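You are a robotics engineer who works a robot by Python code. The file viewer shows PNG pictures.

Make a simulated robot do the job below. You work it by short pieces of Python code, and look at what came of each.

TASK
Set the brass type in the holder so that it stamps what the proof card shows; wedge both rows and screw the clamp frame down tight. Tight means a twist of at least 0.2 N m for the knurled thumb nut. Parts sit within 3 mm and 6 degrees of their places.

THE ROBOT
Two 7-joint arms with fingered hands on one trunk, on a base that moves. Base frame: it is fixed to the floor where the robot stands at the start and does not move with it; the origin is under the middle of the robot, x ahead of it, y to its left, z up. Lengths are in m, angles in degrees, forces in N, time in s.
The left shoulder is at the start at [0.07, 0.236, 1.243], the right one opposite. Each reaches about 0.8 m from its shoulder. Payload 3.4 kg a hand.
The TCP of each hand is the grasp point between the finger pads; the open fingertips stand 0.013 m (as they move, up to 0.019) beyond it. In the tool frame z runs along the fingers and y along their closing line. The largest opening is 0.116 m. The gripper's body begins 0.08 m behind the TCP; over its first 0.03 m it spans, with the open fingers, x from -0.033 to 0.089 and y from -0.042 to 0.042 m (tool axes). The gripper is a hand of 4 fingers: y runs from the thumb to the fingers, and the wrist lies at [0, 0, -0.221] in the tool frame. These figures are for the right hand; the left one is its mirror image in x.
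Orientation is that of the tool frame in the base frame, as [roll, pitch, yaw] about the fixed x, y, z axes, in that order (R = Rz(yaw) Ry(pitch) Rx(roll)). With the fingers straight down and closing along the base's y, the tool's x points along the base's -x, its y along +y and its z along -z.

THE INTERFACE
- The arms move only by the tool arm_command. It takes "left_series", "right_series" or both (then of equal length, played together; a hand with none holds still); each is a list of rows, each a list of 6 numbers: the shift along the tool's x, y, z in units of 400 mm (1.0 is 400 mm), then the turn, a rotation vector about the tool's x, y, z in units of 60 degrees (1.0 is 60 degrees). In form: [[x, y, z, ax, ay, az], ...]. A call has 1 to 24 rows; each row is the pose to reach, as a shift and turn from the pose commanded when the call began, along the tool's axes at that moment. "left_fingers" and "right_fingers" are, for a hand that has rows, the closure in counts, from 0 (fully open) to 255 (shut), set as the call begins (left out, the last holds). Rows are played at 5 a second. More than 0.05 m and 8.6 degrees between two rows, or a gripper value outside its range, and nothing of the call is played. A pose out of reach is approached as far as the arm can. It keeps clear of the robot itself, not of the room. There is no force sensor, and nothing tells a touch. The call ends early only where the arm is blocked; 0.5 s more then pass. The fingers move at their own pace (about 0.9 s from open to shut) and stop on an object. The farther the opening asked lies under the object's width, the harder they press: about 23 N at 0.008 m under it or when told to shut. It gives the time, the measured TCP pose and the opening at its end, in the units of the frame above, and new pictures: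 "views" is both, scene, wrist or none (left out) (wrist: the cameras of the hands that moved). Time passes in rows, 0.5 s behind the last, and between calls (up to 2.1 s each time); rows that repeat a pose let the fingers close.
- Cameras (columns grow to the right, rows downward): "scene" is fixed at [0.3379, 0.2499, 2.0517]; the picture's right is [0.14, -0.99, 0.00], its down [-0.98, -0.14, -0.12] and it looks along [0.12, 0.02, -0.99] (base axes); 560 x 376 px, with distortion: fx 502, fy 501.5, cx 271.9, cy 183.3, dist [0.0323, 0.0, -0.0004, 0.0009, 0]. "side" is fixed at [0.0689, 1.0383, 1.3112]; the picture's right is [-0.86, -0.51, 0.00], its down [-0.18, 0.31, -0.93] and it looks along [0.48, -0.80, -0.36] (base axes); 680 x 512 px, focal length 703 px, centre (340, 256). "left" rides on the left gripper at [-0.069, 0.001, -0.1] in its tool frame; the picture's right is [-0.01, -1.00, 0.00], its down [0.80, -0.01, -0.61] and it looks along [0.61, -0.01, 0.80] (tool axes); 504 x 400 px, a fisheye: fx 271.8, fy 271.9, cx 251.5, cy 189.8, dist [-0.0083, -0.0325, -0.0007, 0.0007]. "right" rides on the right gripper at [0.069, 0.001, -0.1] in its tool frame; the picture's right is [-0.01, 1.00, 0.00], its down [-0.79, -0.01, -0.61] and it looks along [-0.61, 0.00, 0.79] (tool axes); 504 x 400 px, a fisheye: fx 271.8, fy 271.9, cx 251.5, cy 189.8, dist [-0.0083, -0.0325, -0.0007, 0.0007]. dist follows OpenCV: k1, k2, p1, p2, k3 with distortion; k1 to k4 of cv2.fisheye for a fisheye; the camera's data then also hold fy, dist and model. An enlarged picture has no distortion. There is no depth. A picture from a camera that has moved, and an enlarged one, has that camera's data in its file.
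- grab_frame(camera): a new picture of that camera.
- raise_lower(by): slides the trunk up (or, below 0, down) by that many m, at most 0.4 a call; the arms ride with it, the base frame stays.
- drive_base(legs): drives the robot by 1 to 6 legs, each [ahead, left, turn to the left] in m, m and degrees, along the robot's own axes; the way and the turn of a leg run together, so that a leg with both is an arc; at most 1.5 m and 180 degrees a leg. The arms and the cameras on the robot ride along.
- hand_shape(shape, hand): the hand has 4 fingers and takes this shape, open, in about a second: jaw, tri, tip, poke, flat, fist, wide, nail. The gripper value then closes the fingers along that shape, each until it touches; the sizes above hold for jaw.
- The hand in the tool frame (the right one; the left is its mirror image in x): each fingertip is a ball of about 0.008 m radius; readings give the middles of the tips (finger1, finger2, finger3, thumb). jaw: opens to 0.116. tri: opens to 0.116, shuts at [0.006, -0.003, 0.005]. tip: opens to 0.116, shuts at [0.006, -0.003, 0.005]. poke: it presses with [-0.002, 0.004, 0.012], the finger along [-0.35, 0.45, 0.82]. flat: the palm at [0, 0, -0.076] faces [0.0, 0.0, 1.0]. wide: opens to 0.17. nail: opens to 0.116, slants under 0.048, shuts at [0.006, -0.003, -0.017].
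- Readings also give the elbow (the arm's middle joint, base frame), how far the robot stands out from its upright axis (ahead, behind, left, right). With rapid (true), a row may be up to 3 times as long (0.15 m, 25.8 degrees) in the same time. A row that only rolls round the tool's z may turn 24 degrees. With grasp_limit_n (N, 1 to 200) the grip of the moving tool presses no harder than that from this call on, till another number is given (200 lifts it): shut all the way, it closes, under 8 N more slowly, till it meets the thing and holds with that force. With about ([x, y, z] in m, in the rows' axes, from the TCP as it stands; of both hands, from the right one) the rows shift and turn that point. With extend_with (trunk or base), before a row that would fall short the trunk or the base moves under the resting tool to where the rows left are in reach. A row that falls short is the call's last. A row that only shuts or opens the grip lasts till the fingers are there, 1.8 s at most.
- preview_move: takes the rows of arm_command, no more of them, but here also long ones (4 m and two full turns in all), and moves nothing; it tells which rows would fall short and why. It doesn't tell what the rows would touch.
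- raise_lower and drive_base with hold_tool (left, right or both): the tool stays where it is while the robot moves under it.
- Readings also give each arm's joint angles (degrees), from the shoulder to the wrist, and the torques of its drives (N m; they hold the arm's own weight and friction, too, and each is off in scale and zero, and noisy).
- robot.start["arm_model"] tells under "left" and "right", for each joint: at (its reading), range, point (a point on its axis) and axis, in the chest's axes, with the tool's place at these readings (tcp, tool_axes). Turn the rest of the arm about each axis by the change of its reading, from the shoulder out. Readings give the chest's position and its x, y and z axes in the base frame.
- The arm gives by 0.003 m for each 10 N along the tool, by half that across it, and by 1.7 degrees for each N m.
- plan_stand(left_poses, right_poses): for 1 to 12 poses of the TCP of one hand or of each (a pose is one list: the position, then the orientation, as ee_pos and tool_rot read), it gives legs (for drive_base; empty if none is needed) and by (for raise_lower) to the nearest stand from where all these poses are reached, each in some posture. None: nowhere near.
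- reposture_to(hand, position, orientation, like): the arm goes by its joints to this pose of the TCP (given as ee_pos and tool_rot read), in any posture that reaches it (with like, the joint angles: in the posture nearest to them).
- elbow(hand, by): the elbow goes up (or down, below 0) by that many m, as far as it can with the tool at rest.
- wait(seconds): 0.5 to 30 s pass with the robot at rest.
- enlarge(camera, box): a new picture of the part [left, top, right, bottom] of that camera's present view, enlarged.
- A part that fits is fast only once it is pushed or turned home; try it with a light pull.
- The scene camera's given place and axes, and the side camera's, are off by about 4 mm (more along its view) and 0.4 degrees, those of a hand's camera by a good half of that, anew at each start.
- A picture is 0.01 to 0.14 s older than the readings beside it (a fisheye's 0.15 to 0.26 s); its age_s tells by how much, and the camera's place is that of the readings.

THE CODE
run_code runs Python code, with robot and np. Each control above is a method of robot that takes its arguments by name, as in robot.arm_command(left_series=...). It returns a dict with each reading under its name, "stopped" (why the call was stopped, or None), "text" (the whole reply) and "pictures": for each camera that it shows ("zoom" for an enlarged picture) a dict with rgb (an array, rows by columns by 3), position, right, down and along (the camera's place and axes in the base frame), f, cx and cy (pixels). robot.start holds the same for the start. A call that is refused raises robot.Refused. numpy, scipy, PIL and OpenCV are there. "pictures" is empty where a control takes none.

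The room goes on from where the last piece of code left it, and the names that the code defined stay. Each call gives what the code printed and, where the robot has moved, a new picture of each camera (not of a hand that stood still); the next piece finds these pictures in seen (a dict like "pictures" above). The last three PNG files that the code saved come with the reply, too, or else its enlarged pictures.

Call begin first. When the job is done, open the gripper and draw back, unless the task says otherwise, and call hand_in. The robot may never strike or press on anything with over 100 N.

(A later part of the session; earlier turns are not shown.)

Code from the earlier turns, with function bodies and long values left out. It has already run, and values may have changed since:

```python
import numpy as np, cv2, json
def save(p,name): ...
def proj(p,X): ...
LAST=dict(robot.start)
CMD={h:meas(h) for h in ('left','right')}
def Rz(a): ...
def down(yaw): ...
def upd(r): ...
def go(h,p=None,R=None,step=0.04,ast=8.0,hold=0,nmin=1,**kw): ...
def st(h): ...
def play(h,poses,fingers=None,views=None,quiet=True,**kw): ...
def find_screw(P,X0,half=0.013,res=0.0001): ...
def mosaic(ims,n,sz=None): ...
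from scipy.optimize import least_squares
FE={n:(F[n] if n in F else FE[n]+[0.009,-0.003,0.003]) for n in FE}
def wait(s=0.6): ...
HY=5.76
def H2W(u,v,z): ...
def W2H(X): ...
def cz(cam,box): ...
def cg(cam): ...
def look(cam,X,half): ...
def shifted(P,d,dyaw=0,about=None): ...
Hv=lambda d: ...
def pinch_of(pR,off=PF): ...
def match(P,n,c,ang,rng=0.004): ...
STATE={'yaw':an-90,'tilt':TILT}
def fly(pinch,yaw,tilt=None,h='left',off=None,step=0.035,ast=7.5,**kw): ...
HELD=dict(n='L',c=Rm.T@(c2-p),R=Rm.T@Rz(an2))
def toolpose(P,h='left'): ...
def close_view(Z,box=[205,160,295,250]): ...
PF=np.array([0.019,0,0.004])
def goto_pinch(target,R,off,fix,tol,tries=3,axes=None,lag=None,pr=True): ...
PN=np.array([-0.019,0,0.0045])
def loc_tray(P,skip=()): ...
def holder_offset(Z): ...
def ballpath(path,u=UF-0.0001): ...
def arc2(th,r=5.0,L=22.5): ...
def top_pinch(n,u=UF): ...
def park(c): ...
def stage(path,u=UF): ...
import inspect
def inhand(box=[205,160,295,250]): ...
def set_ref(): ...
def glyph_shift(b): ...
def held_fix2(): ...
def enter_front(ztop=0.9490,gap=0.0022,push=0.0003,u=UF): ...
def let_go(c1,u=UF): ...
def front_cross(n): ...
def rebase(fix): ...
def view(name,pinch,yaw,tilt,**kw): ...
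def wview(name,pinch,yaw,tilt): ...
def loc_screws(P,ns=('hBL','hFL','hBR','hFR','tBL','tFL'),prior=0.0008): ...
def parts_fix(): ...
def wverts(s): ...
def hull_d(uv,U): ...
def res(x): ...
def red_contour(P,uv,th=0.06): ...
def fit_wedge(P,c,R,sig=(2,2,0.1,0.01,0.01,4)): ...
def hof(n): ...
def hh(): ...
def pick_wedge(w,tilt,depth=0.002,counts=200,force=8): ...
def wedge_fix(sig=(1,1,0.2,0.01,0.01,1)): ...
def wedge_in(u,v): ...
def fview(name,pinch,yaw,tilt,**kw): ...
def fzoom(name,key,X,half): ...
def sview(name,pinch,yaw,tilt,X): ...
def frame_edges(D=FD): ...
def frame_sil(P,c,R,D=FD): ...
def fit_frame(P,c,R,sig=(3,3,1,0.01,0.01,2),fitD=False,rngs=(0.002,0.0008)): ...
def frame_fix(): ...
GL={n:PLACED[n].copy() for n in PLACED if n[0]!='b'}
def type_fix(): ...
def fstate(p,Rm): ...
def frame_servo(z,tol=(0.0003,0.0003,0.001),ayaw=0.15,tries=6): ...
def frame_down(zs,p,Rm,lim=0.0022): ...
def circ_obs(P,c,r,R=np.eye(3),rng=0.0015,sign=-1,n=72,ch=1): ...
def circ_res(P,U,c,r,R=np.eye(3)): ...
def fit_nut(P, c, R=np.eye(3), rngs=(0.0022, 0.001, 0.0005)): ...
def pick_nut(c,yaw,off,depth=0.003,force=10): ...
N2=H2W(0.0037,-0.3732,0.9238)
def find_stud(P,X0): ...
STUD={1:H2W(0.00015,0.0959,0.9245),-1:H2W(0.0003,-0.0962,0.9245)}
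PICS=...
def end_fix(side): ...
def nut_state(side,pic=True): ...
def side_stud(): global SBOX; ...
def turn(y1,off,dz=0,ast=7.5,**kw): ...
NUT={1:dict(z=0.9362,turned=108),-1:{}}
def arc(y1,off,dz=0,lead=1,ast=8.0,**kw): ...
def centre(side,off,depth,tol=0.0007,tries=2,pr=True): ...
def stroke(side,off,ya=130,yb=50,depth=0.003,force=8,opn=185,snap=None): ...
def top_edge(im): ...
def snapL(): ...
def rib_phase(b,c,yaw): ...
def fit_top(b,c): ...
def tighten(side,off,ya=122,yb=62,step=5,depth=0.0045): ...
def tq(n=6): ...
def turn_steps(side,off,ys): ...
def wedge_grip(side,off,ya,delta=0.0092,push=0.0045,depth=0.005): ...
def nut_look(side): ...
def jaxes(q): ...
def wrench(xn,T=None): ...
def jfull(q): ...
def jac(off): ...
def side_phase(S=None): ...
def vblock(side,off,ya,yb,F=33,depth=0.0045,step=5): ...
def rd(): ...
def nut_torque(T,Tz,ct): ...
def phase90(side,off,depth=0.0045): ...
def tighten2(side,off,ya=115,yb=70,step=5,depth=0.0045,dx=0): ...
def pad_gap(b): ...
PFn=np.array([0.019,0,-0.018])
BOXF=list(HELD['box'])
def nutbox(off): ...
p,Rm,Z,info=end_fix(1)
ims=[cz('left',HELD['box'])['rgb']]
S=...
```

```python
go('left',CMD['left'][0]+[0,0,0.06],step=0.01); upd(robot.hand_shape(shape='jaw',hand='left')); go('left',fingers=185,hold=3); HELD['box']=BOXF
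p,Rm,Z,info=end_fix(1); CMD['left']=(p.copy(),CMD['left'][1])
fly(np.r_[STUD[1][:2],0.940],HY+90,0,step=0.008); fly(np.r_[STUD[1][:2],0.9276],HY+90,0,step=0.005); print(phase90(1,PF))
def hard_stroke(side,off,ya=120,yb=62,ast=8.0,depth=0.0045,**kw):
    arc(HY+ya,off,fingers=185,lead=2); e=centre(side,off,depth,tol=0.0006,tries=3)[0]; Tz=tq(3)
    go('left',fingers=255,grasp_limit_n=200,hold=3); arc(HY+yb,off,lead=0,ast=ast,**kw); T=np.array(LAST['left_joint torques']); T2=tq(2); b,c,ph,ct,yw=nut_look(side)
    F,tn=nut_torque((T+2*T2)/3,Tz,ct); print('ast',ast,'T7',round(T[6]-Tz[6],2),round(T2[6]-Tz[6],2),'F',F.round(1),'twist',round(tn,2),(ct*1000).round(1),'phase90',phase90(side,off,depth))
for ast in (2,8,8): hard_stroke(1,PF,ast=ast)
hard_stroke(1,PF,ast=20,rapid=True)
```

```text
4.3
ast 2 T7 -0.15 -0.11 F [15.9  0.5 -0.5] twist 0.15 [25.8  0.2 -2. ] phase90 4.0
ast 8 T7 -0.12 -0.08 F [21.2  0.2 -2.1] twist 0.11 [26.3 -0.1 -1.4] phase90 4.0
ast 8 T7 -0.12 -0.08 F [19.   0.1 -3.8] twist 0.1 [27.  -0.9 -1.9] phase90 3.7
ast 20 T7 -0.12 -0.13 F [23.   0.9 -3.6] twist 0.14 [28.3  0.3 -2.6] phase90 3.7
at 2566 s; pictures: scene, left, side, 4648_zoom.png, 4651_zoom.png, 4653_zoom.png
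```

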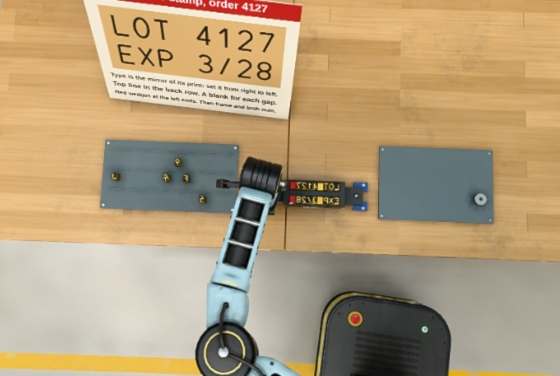

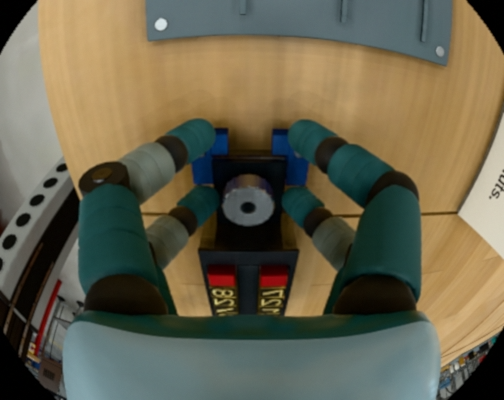

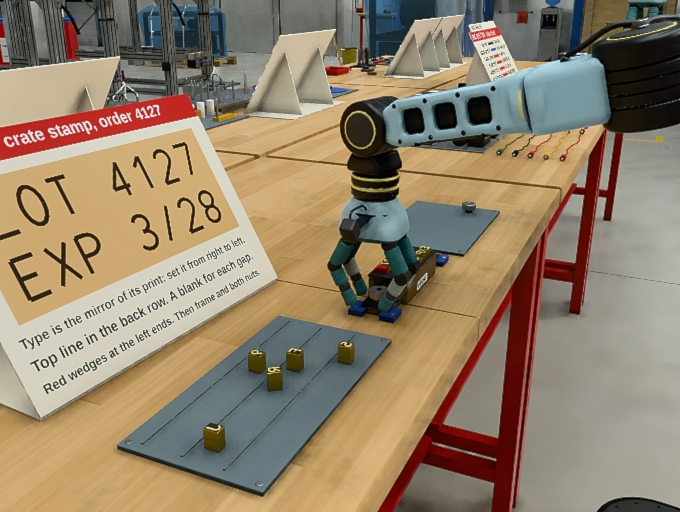

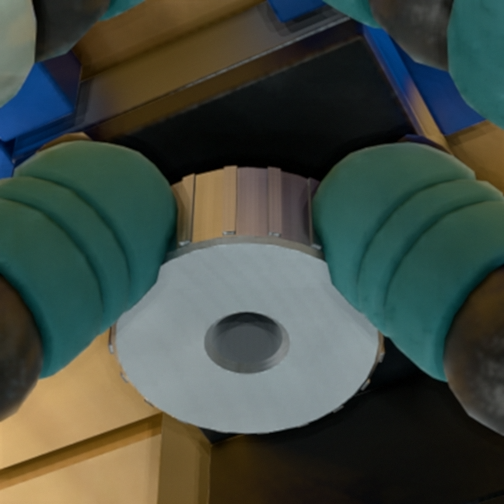

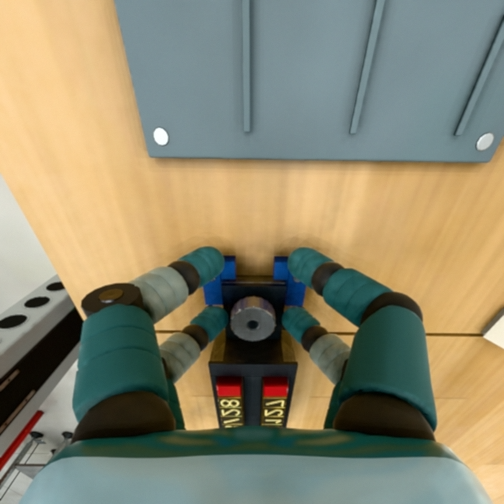

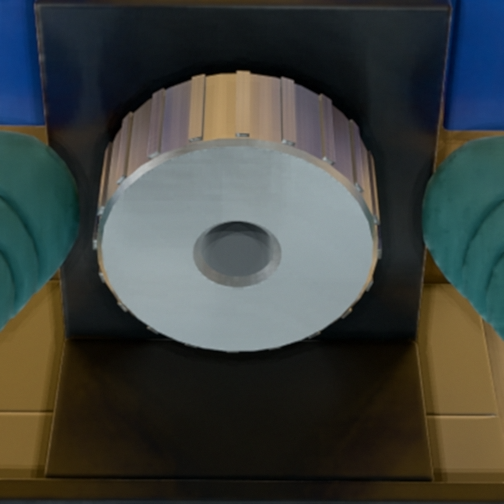

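```python
def vdrive(side,off,cnt=240,ya=103,yb=75,F=33,depth=0.0045,step=4,maxadv=0.031):
    sx=np.array([np.sign(off[0]),0,0]); k=(1,2) if off[0]>0 else (0,3); ims=[]
    arc(HY+ya,off,fingers=185,lead=2,grasp_limit_n=200); centre(side,off,depth,tol=0.0008,tries=3)
    go('left',CMD['left'][0]-CMD['left'][1]@(sx*0.022),step=0.006); go('left',fingers=cnt,hold=3); Tz=tq(4); adv=0
    def state(tag):
        T=tq(2); ft=LAST['left_fingertips']; wait(0.5); b=cz('left',HELD['box']); p,Rm=toolpose(b); ct=Rm.T@(np.r_[STUD[side][:2],NUT[side]['z']]-p); Fv,tn=nut_torque(T,Tz,ct)
        print(tag,'F',Fv.round(1),'T7',round(T[6]-Tz[6],2),'twist',round(tn,2),(ct*1000).round(1),ft[k[0]][1],ft[k[1]][1]); ims.append(b['rgb'][100:480]); return Fv
    try:
        for d in (0.009,0.005,0.004,0.003,0.002,0.002,0.002,0.002,0.002):
            if adv+d>maxadv: break
            go('left',CMD['left'][0]+CMD['left'][1]@(sx*d),step=0.002); adv+=d; Fv=state('adv %d'%round(adv*1000))
            if abs(Fv[0])>F-3: break
        piv=off+sx*(0.022-adv); ims.clear()
        for y in np.arange(ya-step,yb-0.1,-step):
            arc(HY+y,piv,lead=0); Fv=state('yaw %d'%y)
    finally: save(mosaic(ims,4,(378,285)),'z0.png')
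    go('left',CMD['left'][0]-CMD['left'][1]@(sx*max(0,adv-0.008)),step=0.002); go('left',fingers=185,hold=2); go('left',CMD['left'][0]+CMD['left'][1]@(sx*(0.022-min(adv,0.008))),step=0.006)
    print('phase90',phase90(side,off,depth))
vdrive(1,PF)
```

```text
adv 9 F [ 3.9  0.  -0.3] T7 0.03 twist -0.04 [34.2  0.6 -1.8] 0.0119 -0.0104
adv 14 F [10.2 -1.8  2. ] T7 0.03 twist 0.03 [32.5  0.5 -1.9] 0.0133 -0.0124
adv 18 F [15.5 -1.7  1.3] T7 0.02 twist 0.02 [30.8 -0.4 -1.7] 0.0122 -0.013
adv 21 F [23.3 -1.7  3.2] T7 -0.01 twist 0.1 [31.   1.6 -1.5] 0.0123 -0.0118
adv 23 F [28.9 -0.1  2.2] T7 -0.05 twist 0.09 [30.   0.8 -1.9] 0.0122 -0.013
adv 25 F [34.4  1.   2.4] T7 -0.09 twist 0.12 [30.2  1.  -3.2] 0.0122 -0.013
STOPPED/SHORT None (array([-4.3961, 14.6097, -0.7554]), array([0.7451, 0.3079, 1.1407]))
Traceback (most recent call last):
  File "code159", line 19, in <module>
    vdrive(1,PF)
    ~~~~~~^^^^^^
  File "code159", line 16, in vdrive
    finally: save(mosaic(ims,4,(378,285)),'z0.png')
                  ~~~~~~^^^^^^^^^^^^^^^^^
  File "code10", line 49, in mosaic
    ims=list(ims)+[np.zeros_like(ims[0])]*((-len(ims))%n)
                                 ~~~^^^
IndexError: list index out of range
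at 2588 s; pictures: scene, right, left, side, 4683_zoom.png, 4688_zoom.png, 4693_zoom.png
```

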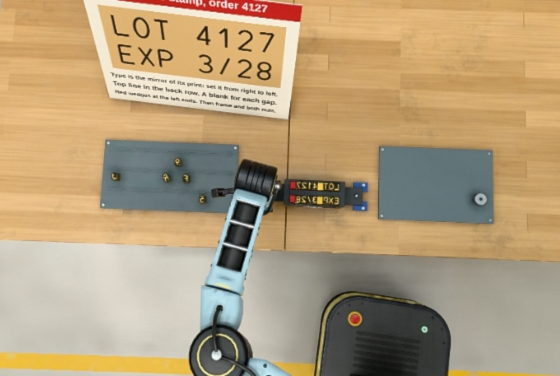

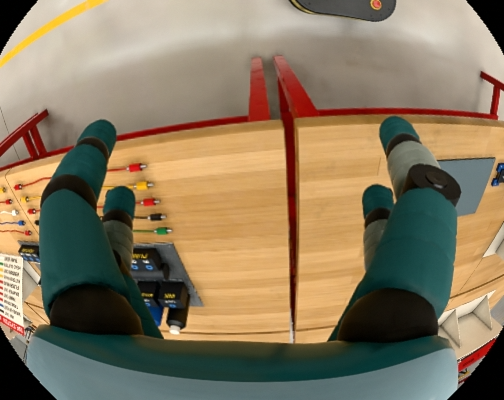

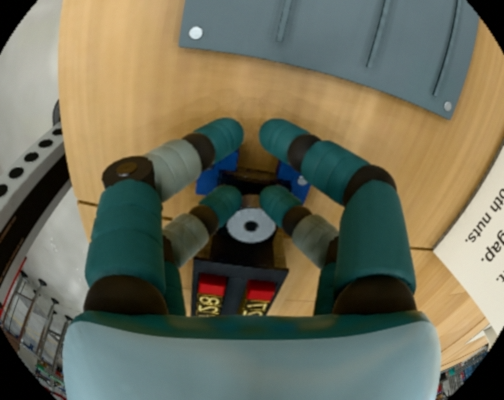

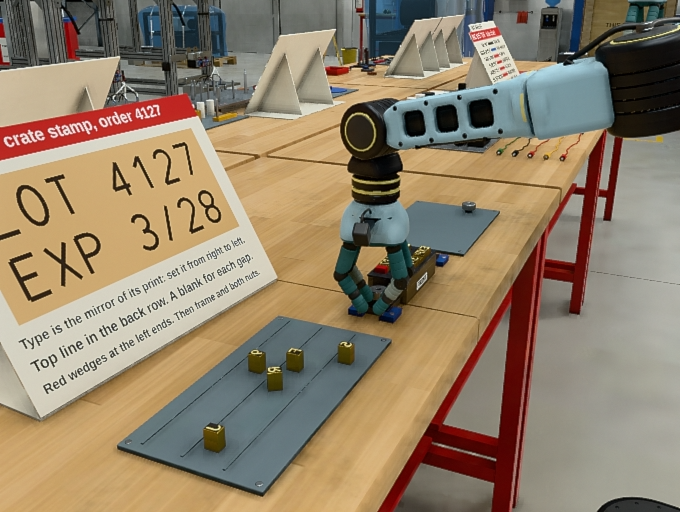

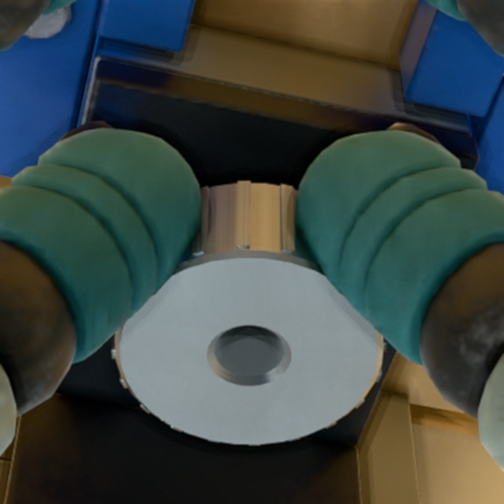

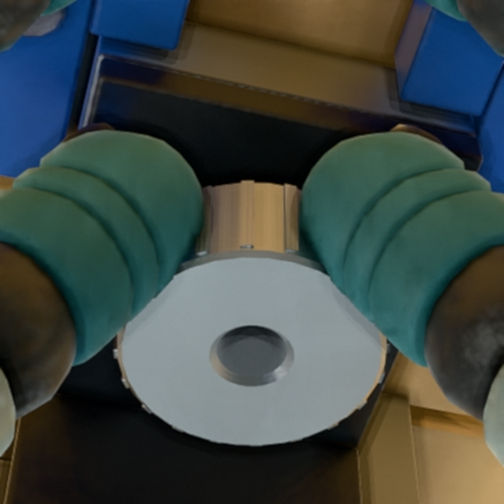

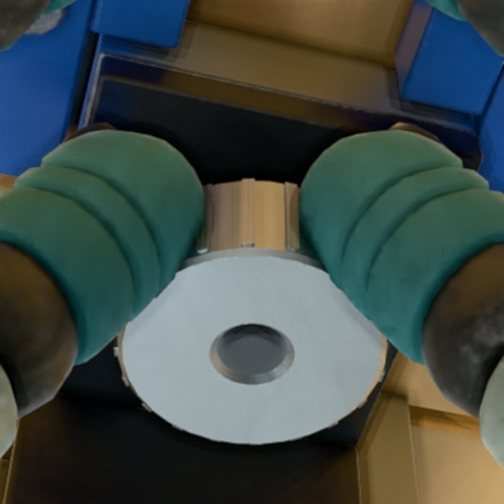

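```python
src=inspect.getsource(play).replace("np.linalg.norm(e[0])>15","np.linalg.norm(e[0])>ERRMAX"); ERRMAX=21; exec(src)
CMD['left']=(CMD['left'][0]-np.array([-4.3961,14.6097,-0.7554])*1e-3,down(HY+99)); STATE['yaw']=HY+99
side=1; off=PF; sx=np.array([1.,0,0]); adv=0.025; piv=off+sx*(0.022-adv); print((W2H(pinch_of(CMD['left'],piv))*1000).round(1)); Tz=np.array([6.1,5.45,5.9,0.68,-0.035,0.035,0.035]); ims=[]
def vstate(tag,side,off,Tz):
    k=(1,2) if off[0]>0 else (0,3); T=tq(2); ft=LAST['left_fingertips']; b=cz('left',HELD['box']); c=fit_top(b,fit_top(b,np.r_[STUD[side][:2],NUT[side]['z']])); p,Rm=toolpose(b); ct=Rm.T@(c-p); Fv,tn=nut_torque(T,Tz,ct)
    print(tag,'F',Fv.round(1),'T7',round(T[6]-Tz[6],2),'twist',round(tn,2),(ct*1000).round(1),ft[k[0]][1],ft[k[1]][1]); ims.append(b['rgb'][100:480]); return Fv
vstate('yaw 99',1,PF,Tz)
for y in (95,91,87,83,79,75,71):
    arc(HY+y,piv,lead=0); vstate('yaw %d'%y,1,PF,Tz)
save(mosaic(ims,4,(378,285)),'z0.png')
go('left',CMD['left'][0]-CMD['left'][1]@(sx*(adv-0.008)),step=0.002); go('left',fingers=185,hold=2); go('left',CMD['left'][0]+CMD['left'][1]@(sx*0.014),step=0.006)
print('phase90',phase90(1,PF))
```

```text
[ -0.1  95.4 927.7]
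yaw 99 F [33.6  3.5 -1.3] T7 -0.12 twist 0.04 [31.4 -0.2 -1.4] 0.0122 -0.012
yaw 95 F [36.   5.1 -2.1] T7 -0.15 twist 0.01 [32.  -0.2 -2.1] 0.0112 -0.0113
yaw 91 F [34.7  5.2 -2.2] T7 -0.16 twist 0.03 [32.4 -0.3 -2.1] 0.0097 -0.0105
yaw 87 F [32.7  2.6 -2.1] T7 -0.02 twist -0.04 [31.9  0.2 -1. ] 0.012 -0.0122
yaw 83 F [34.5  3.7 -1.4] T7 -0.06 twist -0.05 [30.1 -0.1 -2.1] 0.012 -0.0119
yaw 79 F [34.1  2.5 -1.9] T7 -0.15 twist 0.1 [30.2 -0.1 -2.5] 0.012 -0.0119
yaw 75 F [35.1  3.  -3.6] T7 -0.16 twist 0.08 [31.9 -0.4 -1.2] 0.012 -0.0117
yaw 71 F [35.9  3.6 -4.1] T7 -0.2 twist 0.11 [30.6 -0.7 -3. ] 0.0102 -0.0101
phase90 3.4
at 2611 s; pictures: scene, right, left, side, z0.png
```

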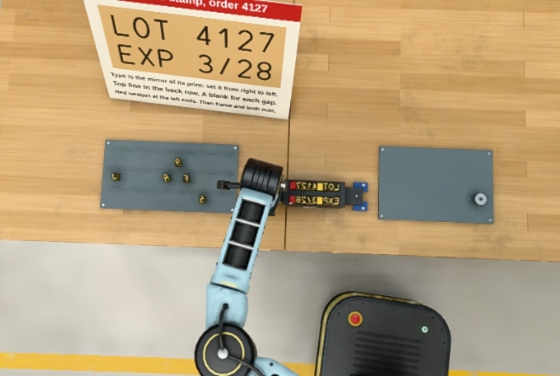

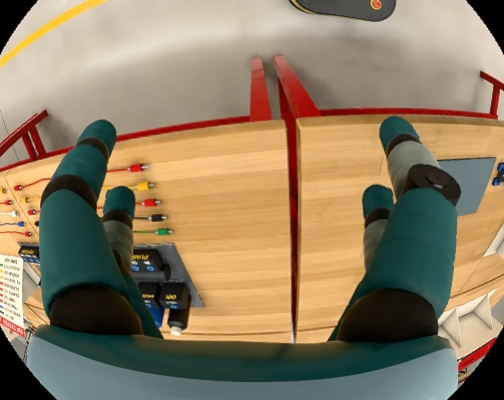

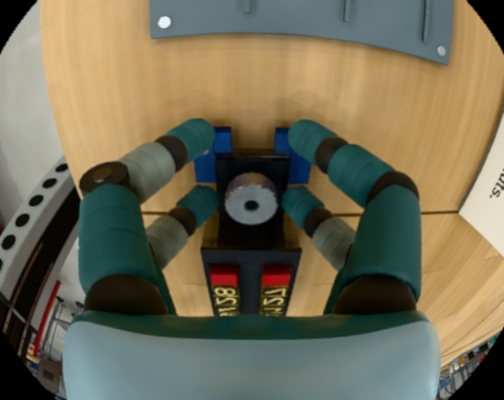

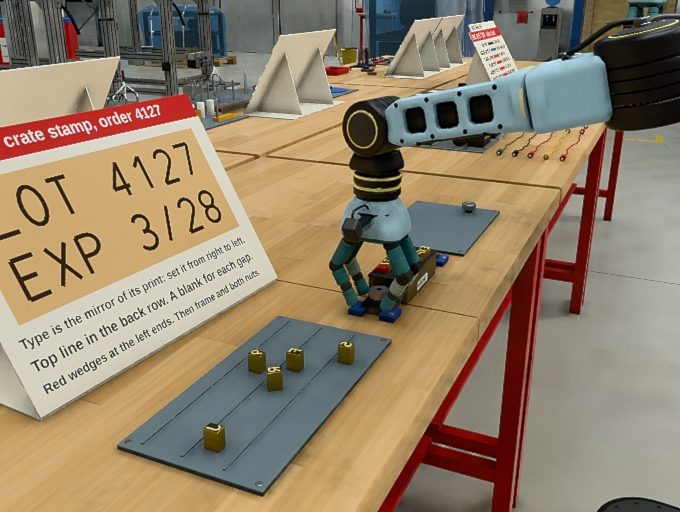

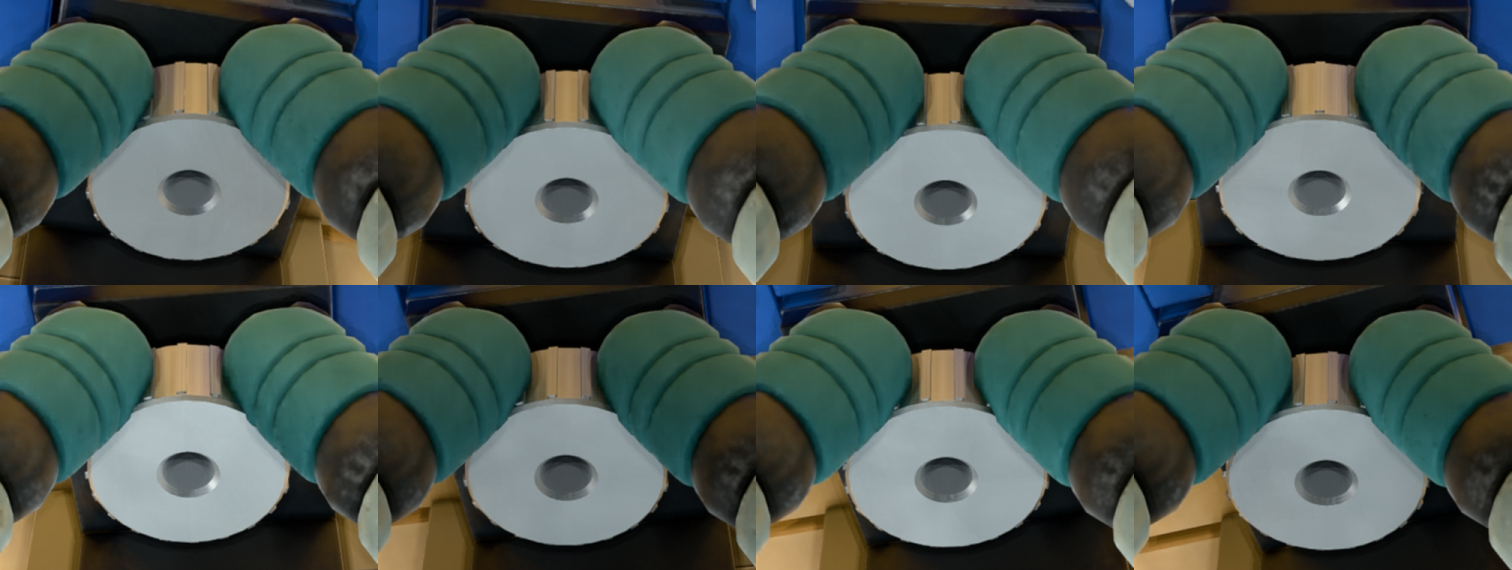

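```python
ERRMAX=15
go('left',CMD['left'][0]+[0,0,0.065],step=0.012); p,Rm,Z,info=end_fix(1); CMD['left']=(p.copy(),CMD['left'][1])
fly(np.r_[N2[:2],0.995],HY+40,0,off=PN,fingers=172)
try: pick_nut(N2,HY+40,PN)
finally: save(np.hstack(PICS),'z0.png'); PICS.clear()
st('left')
```

```text
({'n': 2, 'res': 0.26}, {'n': 72, 'sc': 80, 'res': 0.0}, array([0.5, 0.6, 0. ])) [ 3.47  0.33 -2.06]
   err [-0.3 -0.7  0.2] tries 2 ({'n': 2, 'res': 0.44}, {'n': 72, 'sc': 88, 'res': 0.0}, array([ 0.1, -1. ,  0. ]))
[[-0.0196, 0.0178, 0.0042], [0.0191, 0.0048, 0.0041], [0.0189, -0.0062, 0.0045], [-0.0193, -0.0191, 0.0038]] ({'n': 1, 'res': 0.01}, {'n': 72, 'sc': 107, 'res': 0.01}, array([-0.6,  0.3,  0. ]))
[-19.3   0.7   1.7] [-18.8  -0.7   1.1]
{'n': 72, 'sc': 63, 'res': 0.05} [-18.6  -0.4   1.4]
left t 2626.7 pos [ 0.5006 -0.2187  0.9443] yaw 46.3 err [-1.7 -3.6 -0.5] [ 0.1 -0.1  0.5] gap 0.016 J [71.3, 6.3, -83.3, 68.8, -109.1, 87.4, 18.3]
at 2627 s; pictures: scene, left, side, z0.png
```

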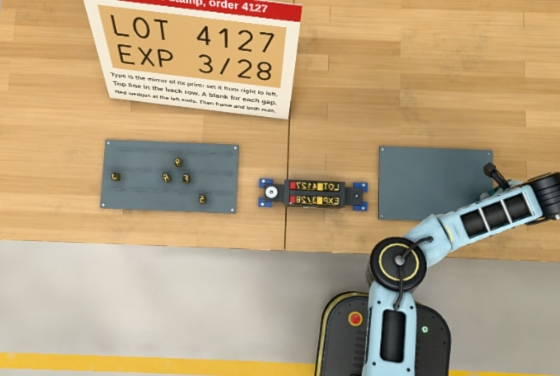

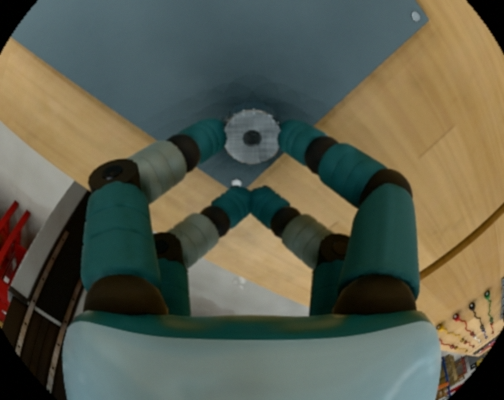

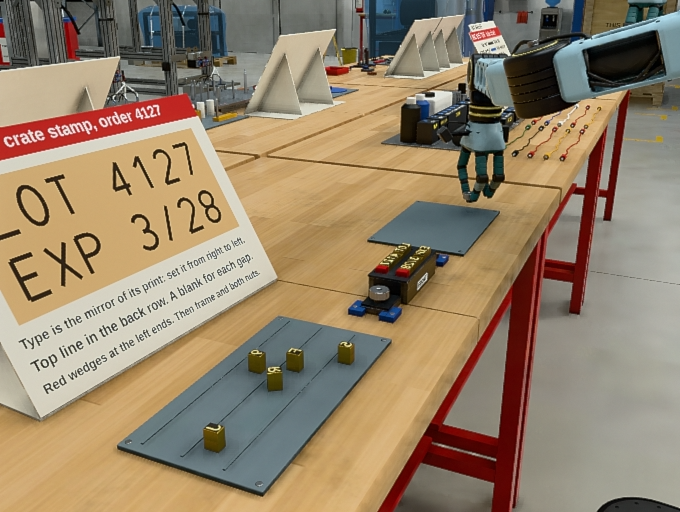

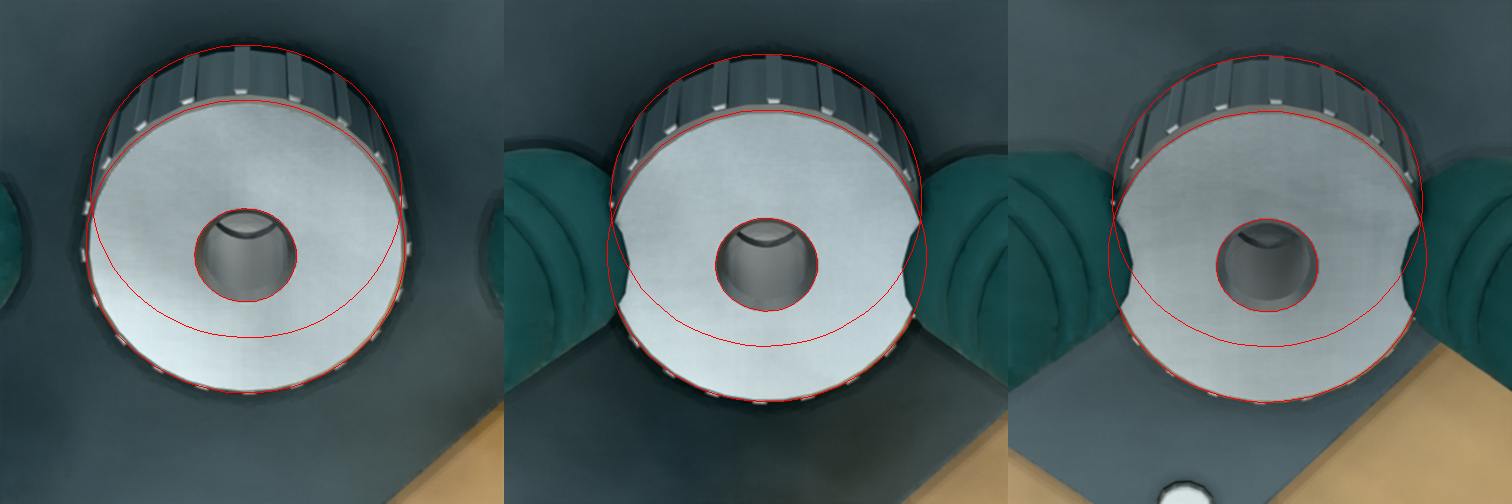

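```python
HELD['c']=np.array([-0.0187,-0.0007,0.0014]); off=HELD['c']
go('left',CMD['left'][0]+[0,0,0.045],step=0.012)
fly(STUD[-1]+[0,0,0.07],HY+90,0,off=off,step=0.025); p,Rm,Z,info=end_fix(-1); print(info,Hv(p-CMD['left'][0])); CMD['left']=(p.copy(),CMD['left'][1])
for yw,dv in ((90,-0.014),(130,-0.012)):
    fly(STUD[-1]+Rz(HY)@[0,dv,0.018+0.025],HY+yw,0,off=off,step=0.012); p,Rm,Z,info=end_fix(-1); uv=proj(cg('left'),STUD[-1])[0]; b=close_view(Z,[uv[0]-45,uv[1]-45,uv[0]+45,uv[1]+45]); X,sc,im=find_stud(b,STUD[-1])
    print(yw,info,(W2H(X)*1000).round(2),round(sc),'nut',(W2H(p+Rm@off)*1000).round(1),'lag',Hv(p-CMD['left'][0])); st('left'); PICS+= [Z['rgb'],b['rgb'],cv2.resize(im,(504,504))]
save(mosaic(PICS,3),'z0.png'); PICS.clear()
```

```text
{'n': 2, 'res': 0.11} [ 0.68 -0.34  1.  ]
90 {'n': 2, 'res': 0.1} [ -0.05 -95.89 924.5 ] 113 nut [  -2.1 -110.9  968.3] lag [-2.33 -0.74  0.75]
left t 2633.0 pos [0.4844 0.0393 0.9706] yaw 96.0 err [-2.1 -1.3  1.7] [0.4 0.1 0.2] gap 0.0162 J [65.8, 51.9, -73.8, 98.9, -105.3, 89.1, 51.2]
130 {'n': 2, 'res': 0.12} [ -0.15 -95.93 924.5 ] 104 nut [  -0.  -108.   967.1] lag [-0.26  0.19 -0.47]
left t 2635.2 pos [0.4974 0.0468 0.9698] yaw 135.9 err [-0.7 -0.9  0.9] [0.2 0.1 0.1] gap 0.0149 J [64.1, 50.4, -70.7, 95.0, -106.4, 90.4, 87.9]
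at 2635 s; pictures: scene, left, side, z0.png
```

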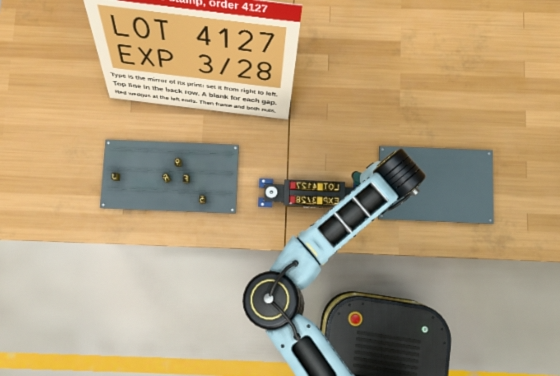

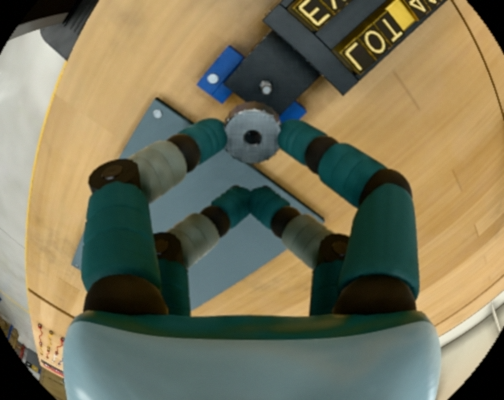

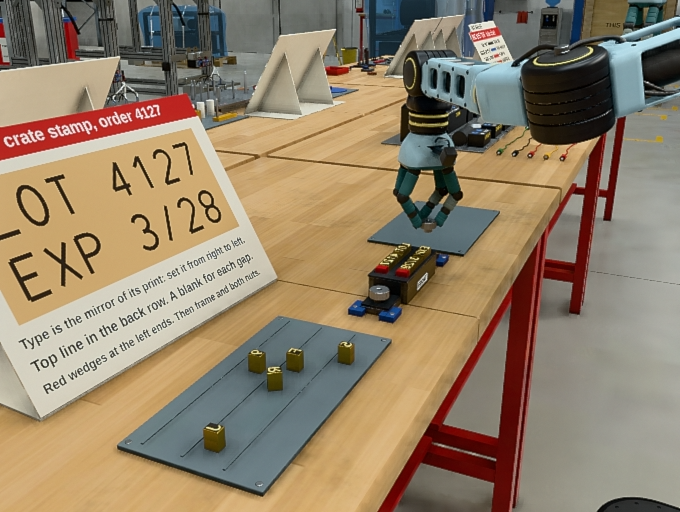

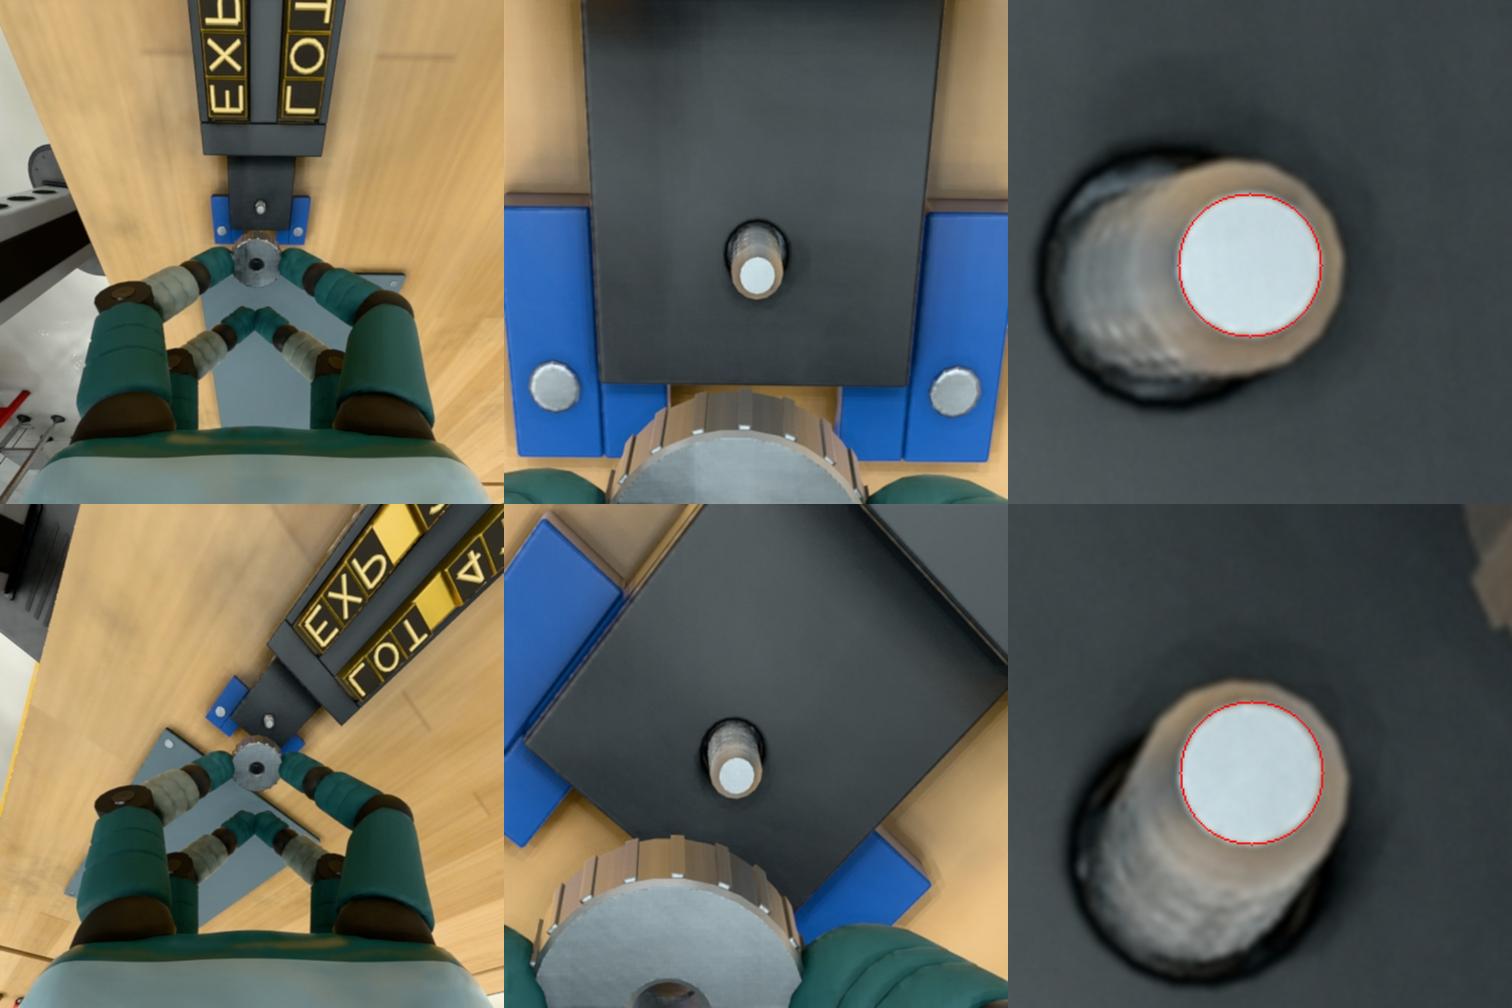

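```python
STUD[-1]=H2W(-0.0001,-0.0959,0.9245)
Zq=close_view(Z,[190,0,430,180]); GR={}
for n in ('E','X','L','O'):
    X,s=match(Zq,n,H2W(GL[n][0],GL[n][1],0.9453),HY,rng=0.003); print(n,(W2H(X)*1000).round(1),round(s,2))
    if s>0.8: GR[n]=X
_end_fix=end_fix
def end_fix(side):
    if side>0: return _end_fix(side)
    wait(0.6); Z=cz('left',[110,0,390,260]); ab=np.array(Z['position']); ob=[]
    for n,c in GR.items():
        uv=proj(Z,c)[0]
        if 22<uv[0]<482 and 22<uv[1]<Z['rgb'].shape[0]-22:
            X,s=match(Z,n,c,HY,rng=0.003)
            if s>0.8: ob.append((c,X))
    for n in ('hBR','hFR','tFL','tBL'):
        uv=proj(Z,FE[n])[0]
        if 10<uv[0]<494 and 10<uv[1]<Z['rgb'].shape[0]-10:
            u2,sc,rad,vis,X=find_screw(Z,FE[n],half=0.0075)
            if sc>45 and np.linalg.norm(X-FE[n])<0.003: ob.append((FE[n],X))
    def res(x): return np.r_[np.concatenate([(ab+x+(X-ab)*(c[2]-ab[2]-x[2])/(X-ab)[2]-c)[:2]/0.00025 for c,X in ob]) if ob else [],x/0.0008]
    s=least_squares(res,np.zeros(3),x_scale=0.001,loss='soft_l1'); Z=shifted(Z,s.x); p,R=toolpose(Z); return p,R,Z,dict(n=len(ob),res=round(float(np.abs(s.fun[:-3]).max()*0.25),2) if ob else -1)
fly(STUD[-1]+[0,0,0.029],HY+135,0,off=off,step=0.005); R=CMD['left'][1]; p,Rm,Z,info=end_fix(-1); print(info)
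p,Rm,Z,ea=goto_pinch(STUD[-1]+[0,0,0.0205],R,off,lambda:end_fix(-1),(0.0003,0.0003,0.0008),axes=Rz(HY),lag=p-CMD['left'][0],tries=8); lag0=p-CMD['left'][0]
for z in (0.9425,0.9405,0.9385,0.937,0.9355,0.9345):
    c=p+Rm@off; d=np.r_[0.5*(STUD[-1]-c)[:2],z-(CMD['left'][0]+lag0+Rm@off)[2]]; go('left',CMD['left'][0]+d,step=0.001); p,Rm,c0,c1=nut_state(-1); print(LAST['left_joint torques'])
    if (p-CMD['left'][0]-lag0)[2]>0.0014: print('touch'); break
save(mosaic(PICS,3,(378,378)),'z0.png'); PICS.clear()
```

```text
E [-15.3 -48.5 945.3] 0.97
X [-15.3 -36.4 945.3] 0.97
L [ 15.  -48.3 945.3] 0.98
O [ 15.4 -36.3 945.3] 0.98
{'n': 6, 'res': 0.44}
   err [ 0.   0.1 -0.2] tries 3 {'n': 6, 'res': 0.22}
   nut top [  0.  -95.3 943.1] seen-held (tool) [-0.7 -0.8] 0.24 lag [-0.97  1.01  0.3 ] 6 T7 0.04
[8.26, 2.88, 6.08, 2.42, -0.03, 0.07, 0.04]
   nut top [ -0.2 -95.9 940.8] seen-held (tool) [ 0.1 -0.1] 0.09 lag [-1.16  0.66 -0.03] 6 T7 0.03
[8.29, 2.6, 6.1, 2.36, -0.02, 0.1, 0.03]
   nut top [ -0.2 -96.4 939. ] seen-held (tool) [-0.9 -0.6] 0.29 lag [-1.2   0.22  0.23] 6 T7 0.02
[8.38, 3.14, 6.09, 2.41, 0.0, 0.1, 0.02]
   nut top [ -0.6 -95.9 937.9] seen-held (tool) [-0.5 -0.8] 0.28 lag [-1.61  0.43  0.52] 6 T7 0.05
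[7.97, 2.57, 6.23, 2.37, 0.03, 0.1, 0.05]
   nut top [  0.5 -96.4 936. ] seen-held (tool) [-0.7 -0.3] 0.23 lag [-0.81 -0.02  0.22] 7 T7 0.03
[8.24, 2.9, 6.33, 2.68, 0.05, 0.01, 0.03]
   nut top [  0.7 -96.  934.9] seen-held (tool) [-0.8 -0.3] 0.27 lag [-0.26  0.14  0.05] 7 T7 0.04
[7.69, 1.89, 5.67, 2.81, 0.13, -0.1, 0.04]
at 2649 s; pictures: scene, left, side, z0.png
```

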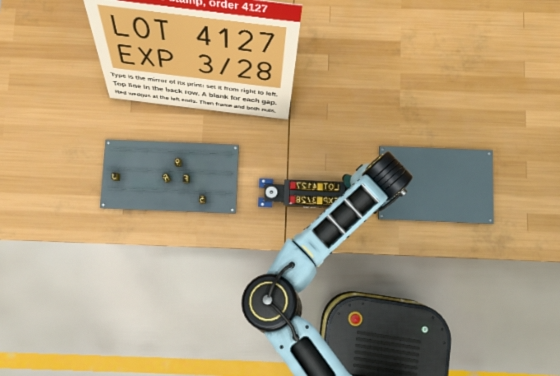

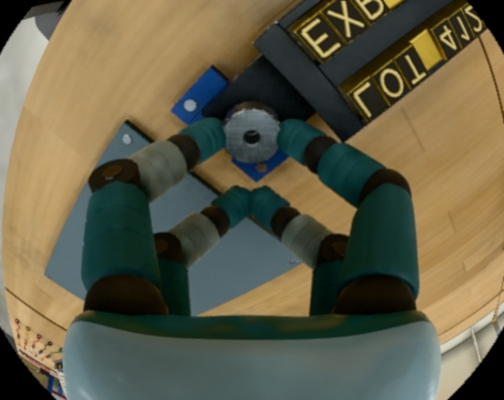

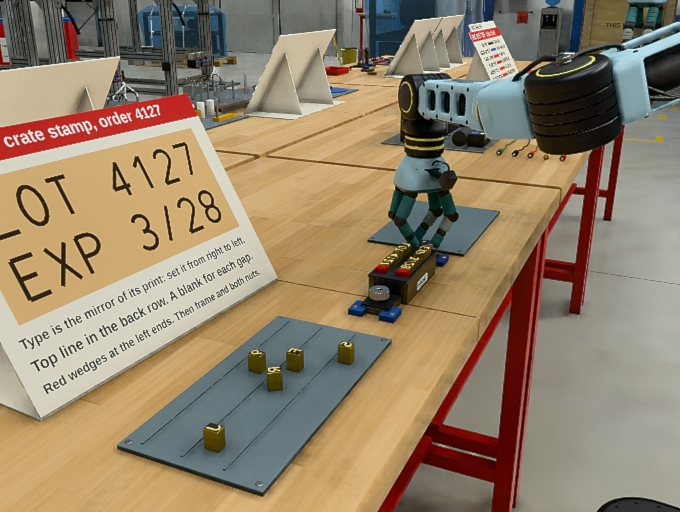

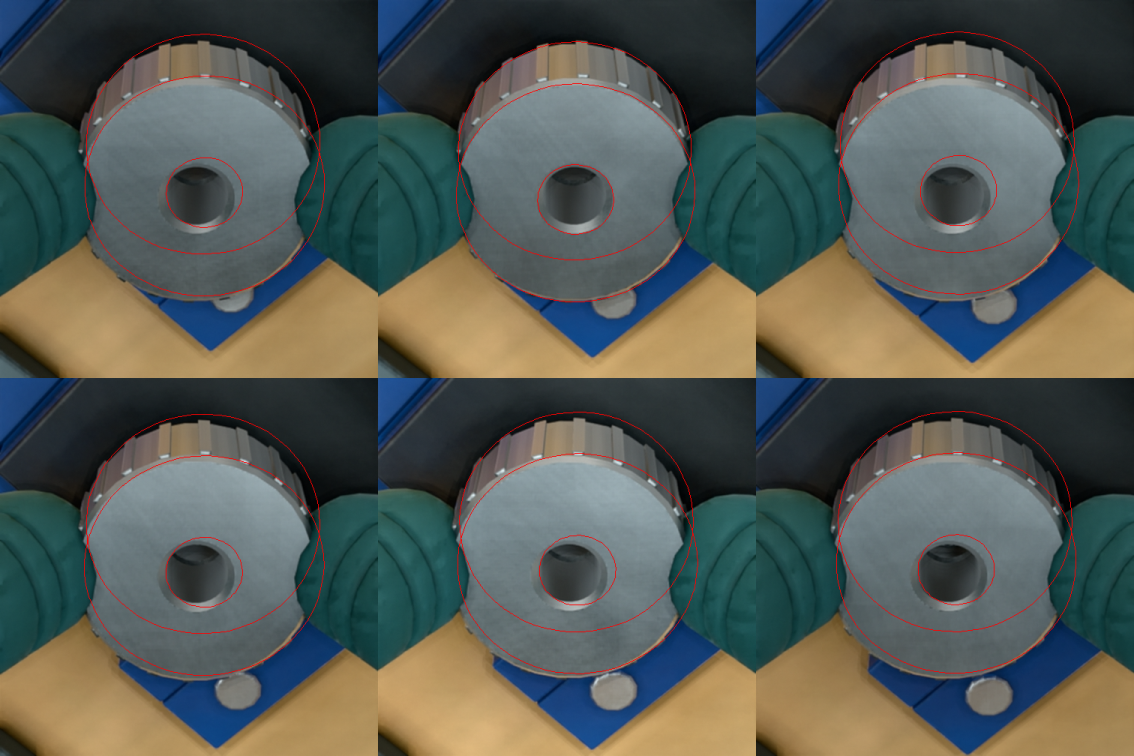

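```python
go('left',CMD['left'][0]+[0,0,-0.001],step=0.001); p,Rm,c0,c1=nut_state(-1); print(tq(3)); st('left')
for y in (110,80,48):
    turn(HY+y,off); p,Rm,c0,c1=nut_state(-1); print(tq(2),LAST['left_ee_pos'][2])
save(mosaic(PICS,4,(378,378)),'z0.png'); PICS.clear()
```

```text
nut top [  0.7 -95.8 934.5] seen-held (tool) [-0.6 -0.1] 0.23 lag [-0.3   0.29  0.68] 7 T7 0.02
[7.16 2.93 5.06 2.27 0.01 0.08 0.03]
left t 2651.8 pos [0.4977 0.0604 0.9375] yaw 141.1 err [-1.  -0.6  2.3] [ 0.2 -0.1  0.3] gap 0.0152 J [60.8, 50.9, -71.5, 92.5, -108.6, 86.1, 90.6]
   nut top [  0.1 -96.4 934.8] seen-held (tool) [-0.1  0.9] 0.24 lag [-0.92 -0.37  0.97] 4 T7 0.03
[6.78 2.28 4.7  3.05 0.44 0.33 0.06] 0.9355
   nut top [ -0.3 -96.6 935.1] seen-held (tool) [-1.  -0.1] 0.13 lag [-1.37 -0.58  1.15] 4 T7 0.06
[6.49 2.54 4.78 2.81 0.46 0.48 0.06] 0.9371
   nut top [ -0.8 -96.4 934.1] seen-held (tool) [0.6 0. ] 0.14 lag [-1.9 -0.3  0.3] 6 T7 0.03
[6.14 3.62 4.38 1.78 0.18 0.7  0.06] 0.9372
at 2660 s; pictures: scene, left, side, z0.png
```

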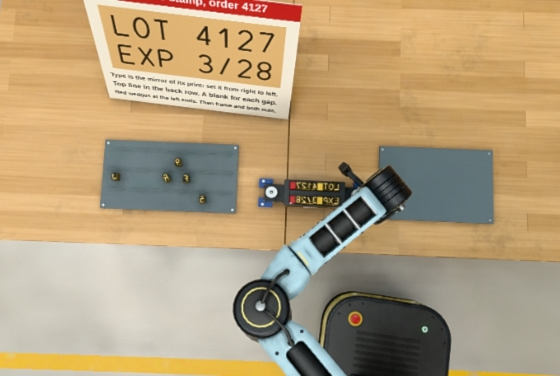

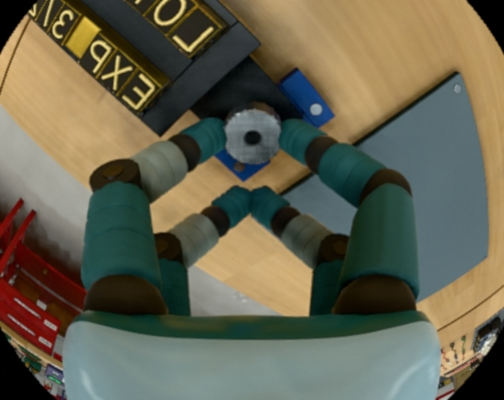

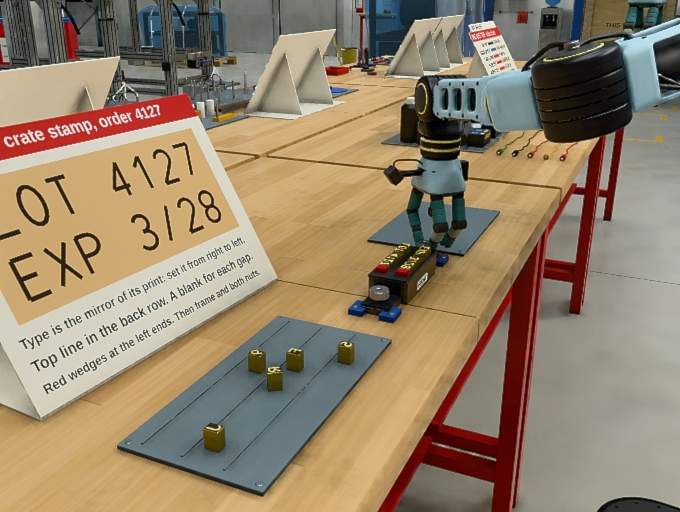

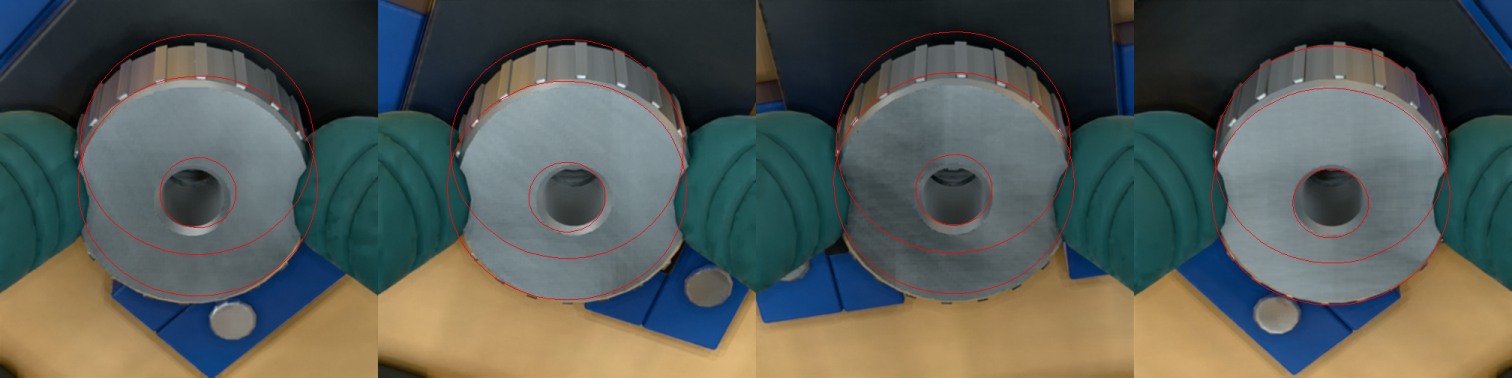

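```python
NUT[-1]=dict(z=0.9348,turned=87)
def nut_height(side):
    p,Rm,Z,info=end_fix(side); b=close_view(Z,HELD['box']); c=fit_top(b,fit_top(b,np.r_[STUD[side][:2],NUT[side]['z']])); o=np.array(b['position']); d=c-o
    t=((STUD[side]-o)[:2]@d[:2])/(d[:2]@d[:2]); X=o+d*t; return X[2],b
SP=[]
def snapR():
    z,b=nut_height(-1); print('   top',round(z*1000,1),'expected',round(NUT[-1]['z']*1000,1),end=' '); SP.append(b['rgb'])
go('left',CMD['left'][0]+[0,0,0.001],fingers=188,hold=1)
try:
    for i in range(12): stroke(-1,PN,ya=128,yb=52,depth=0.003,snap=snapR if i%2==0 else None)
finally: save(mosaic(SP,3,(378,378)),'z1.png')
```

```text
top 936.0 expected 934.8 turned 163 err [-0.2  0.5 -0.2] 6 T7 -0.01 0.03 tips 0.0167 -0.0189 t 2670.1
turned 239 err [-0.3  0.1  0. ] 6 T7 0.01 0.03 tips 0.0174 -0.0198 t 2677.7
   top 933.3 expected 934.4 turned 315 err [-0.1  0.1 -0.2] 6 T7 0.01 0.03 tips 0.0169 -0.0186 t 2686.0
turned 391 err [-0.2  0.9  0.2] 6 T7 0.01 0.07 tips 0.0185 -0.0174 t 2693.6
   top 934.5 expected 934.0 turned 467 err [-0.9 -0.4 -0.1] 6 T7 0.02 0.01 tips 0.0168 -0.0188 t 2702.0
turned 543 err [0.4 0.2 0. ] 6 T7 0.01 0.03 tips 0.0185 -0.0191 t 2709.7
   top 932.9 expected 933.5 turned 619 err [ 0.4 -0.2 -0. ] 6 T7 0.0 0.0 tips 0.0181 -0.0197 t 2718.0
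turned 695 err [ 0.1 -0.2  0.4] 6 T7 0.04 0.01 tips 0.0182 -0.0192 t 2726.8
   top 932.8 expected 933.1 turned 771 err [-0.2  0.1  0.5] 6 T7 0.06 0.04 tips 0.018 -0.019 t 2735.9
turned 847 err [ 0.8  0.7 -0.2] 6 T7 0.03 0.0 tips 0.0179 -0.0176 t 2744.8
   top 932.5 expected 932.7 turned 923 err [-0.4  0.4 -0.6] 6 T7 0.06 0.03 tips 0.018 -0.0185 t 2754.3
turned 999 err [-1.   0.5 -0.8] 6 T7 0.0 0.03 tips 0.0177 -0.0188 t 2763.2
at 2763 s; pictures: scene, left, side, z1.png
```

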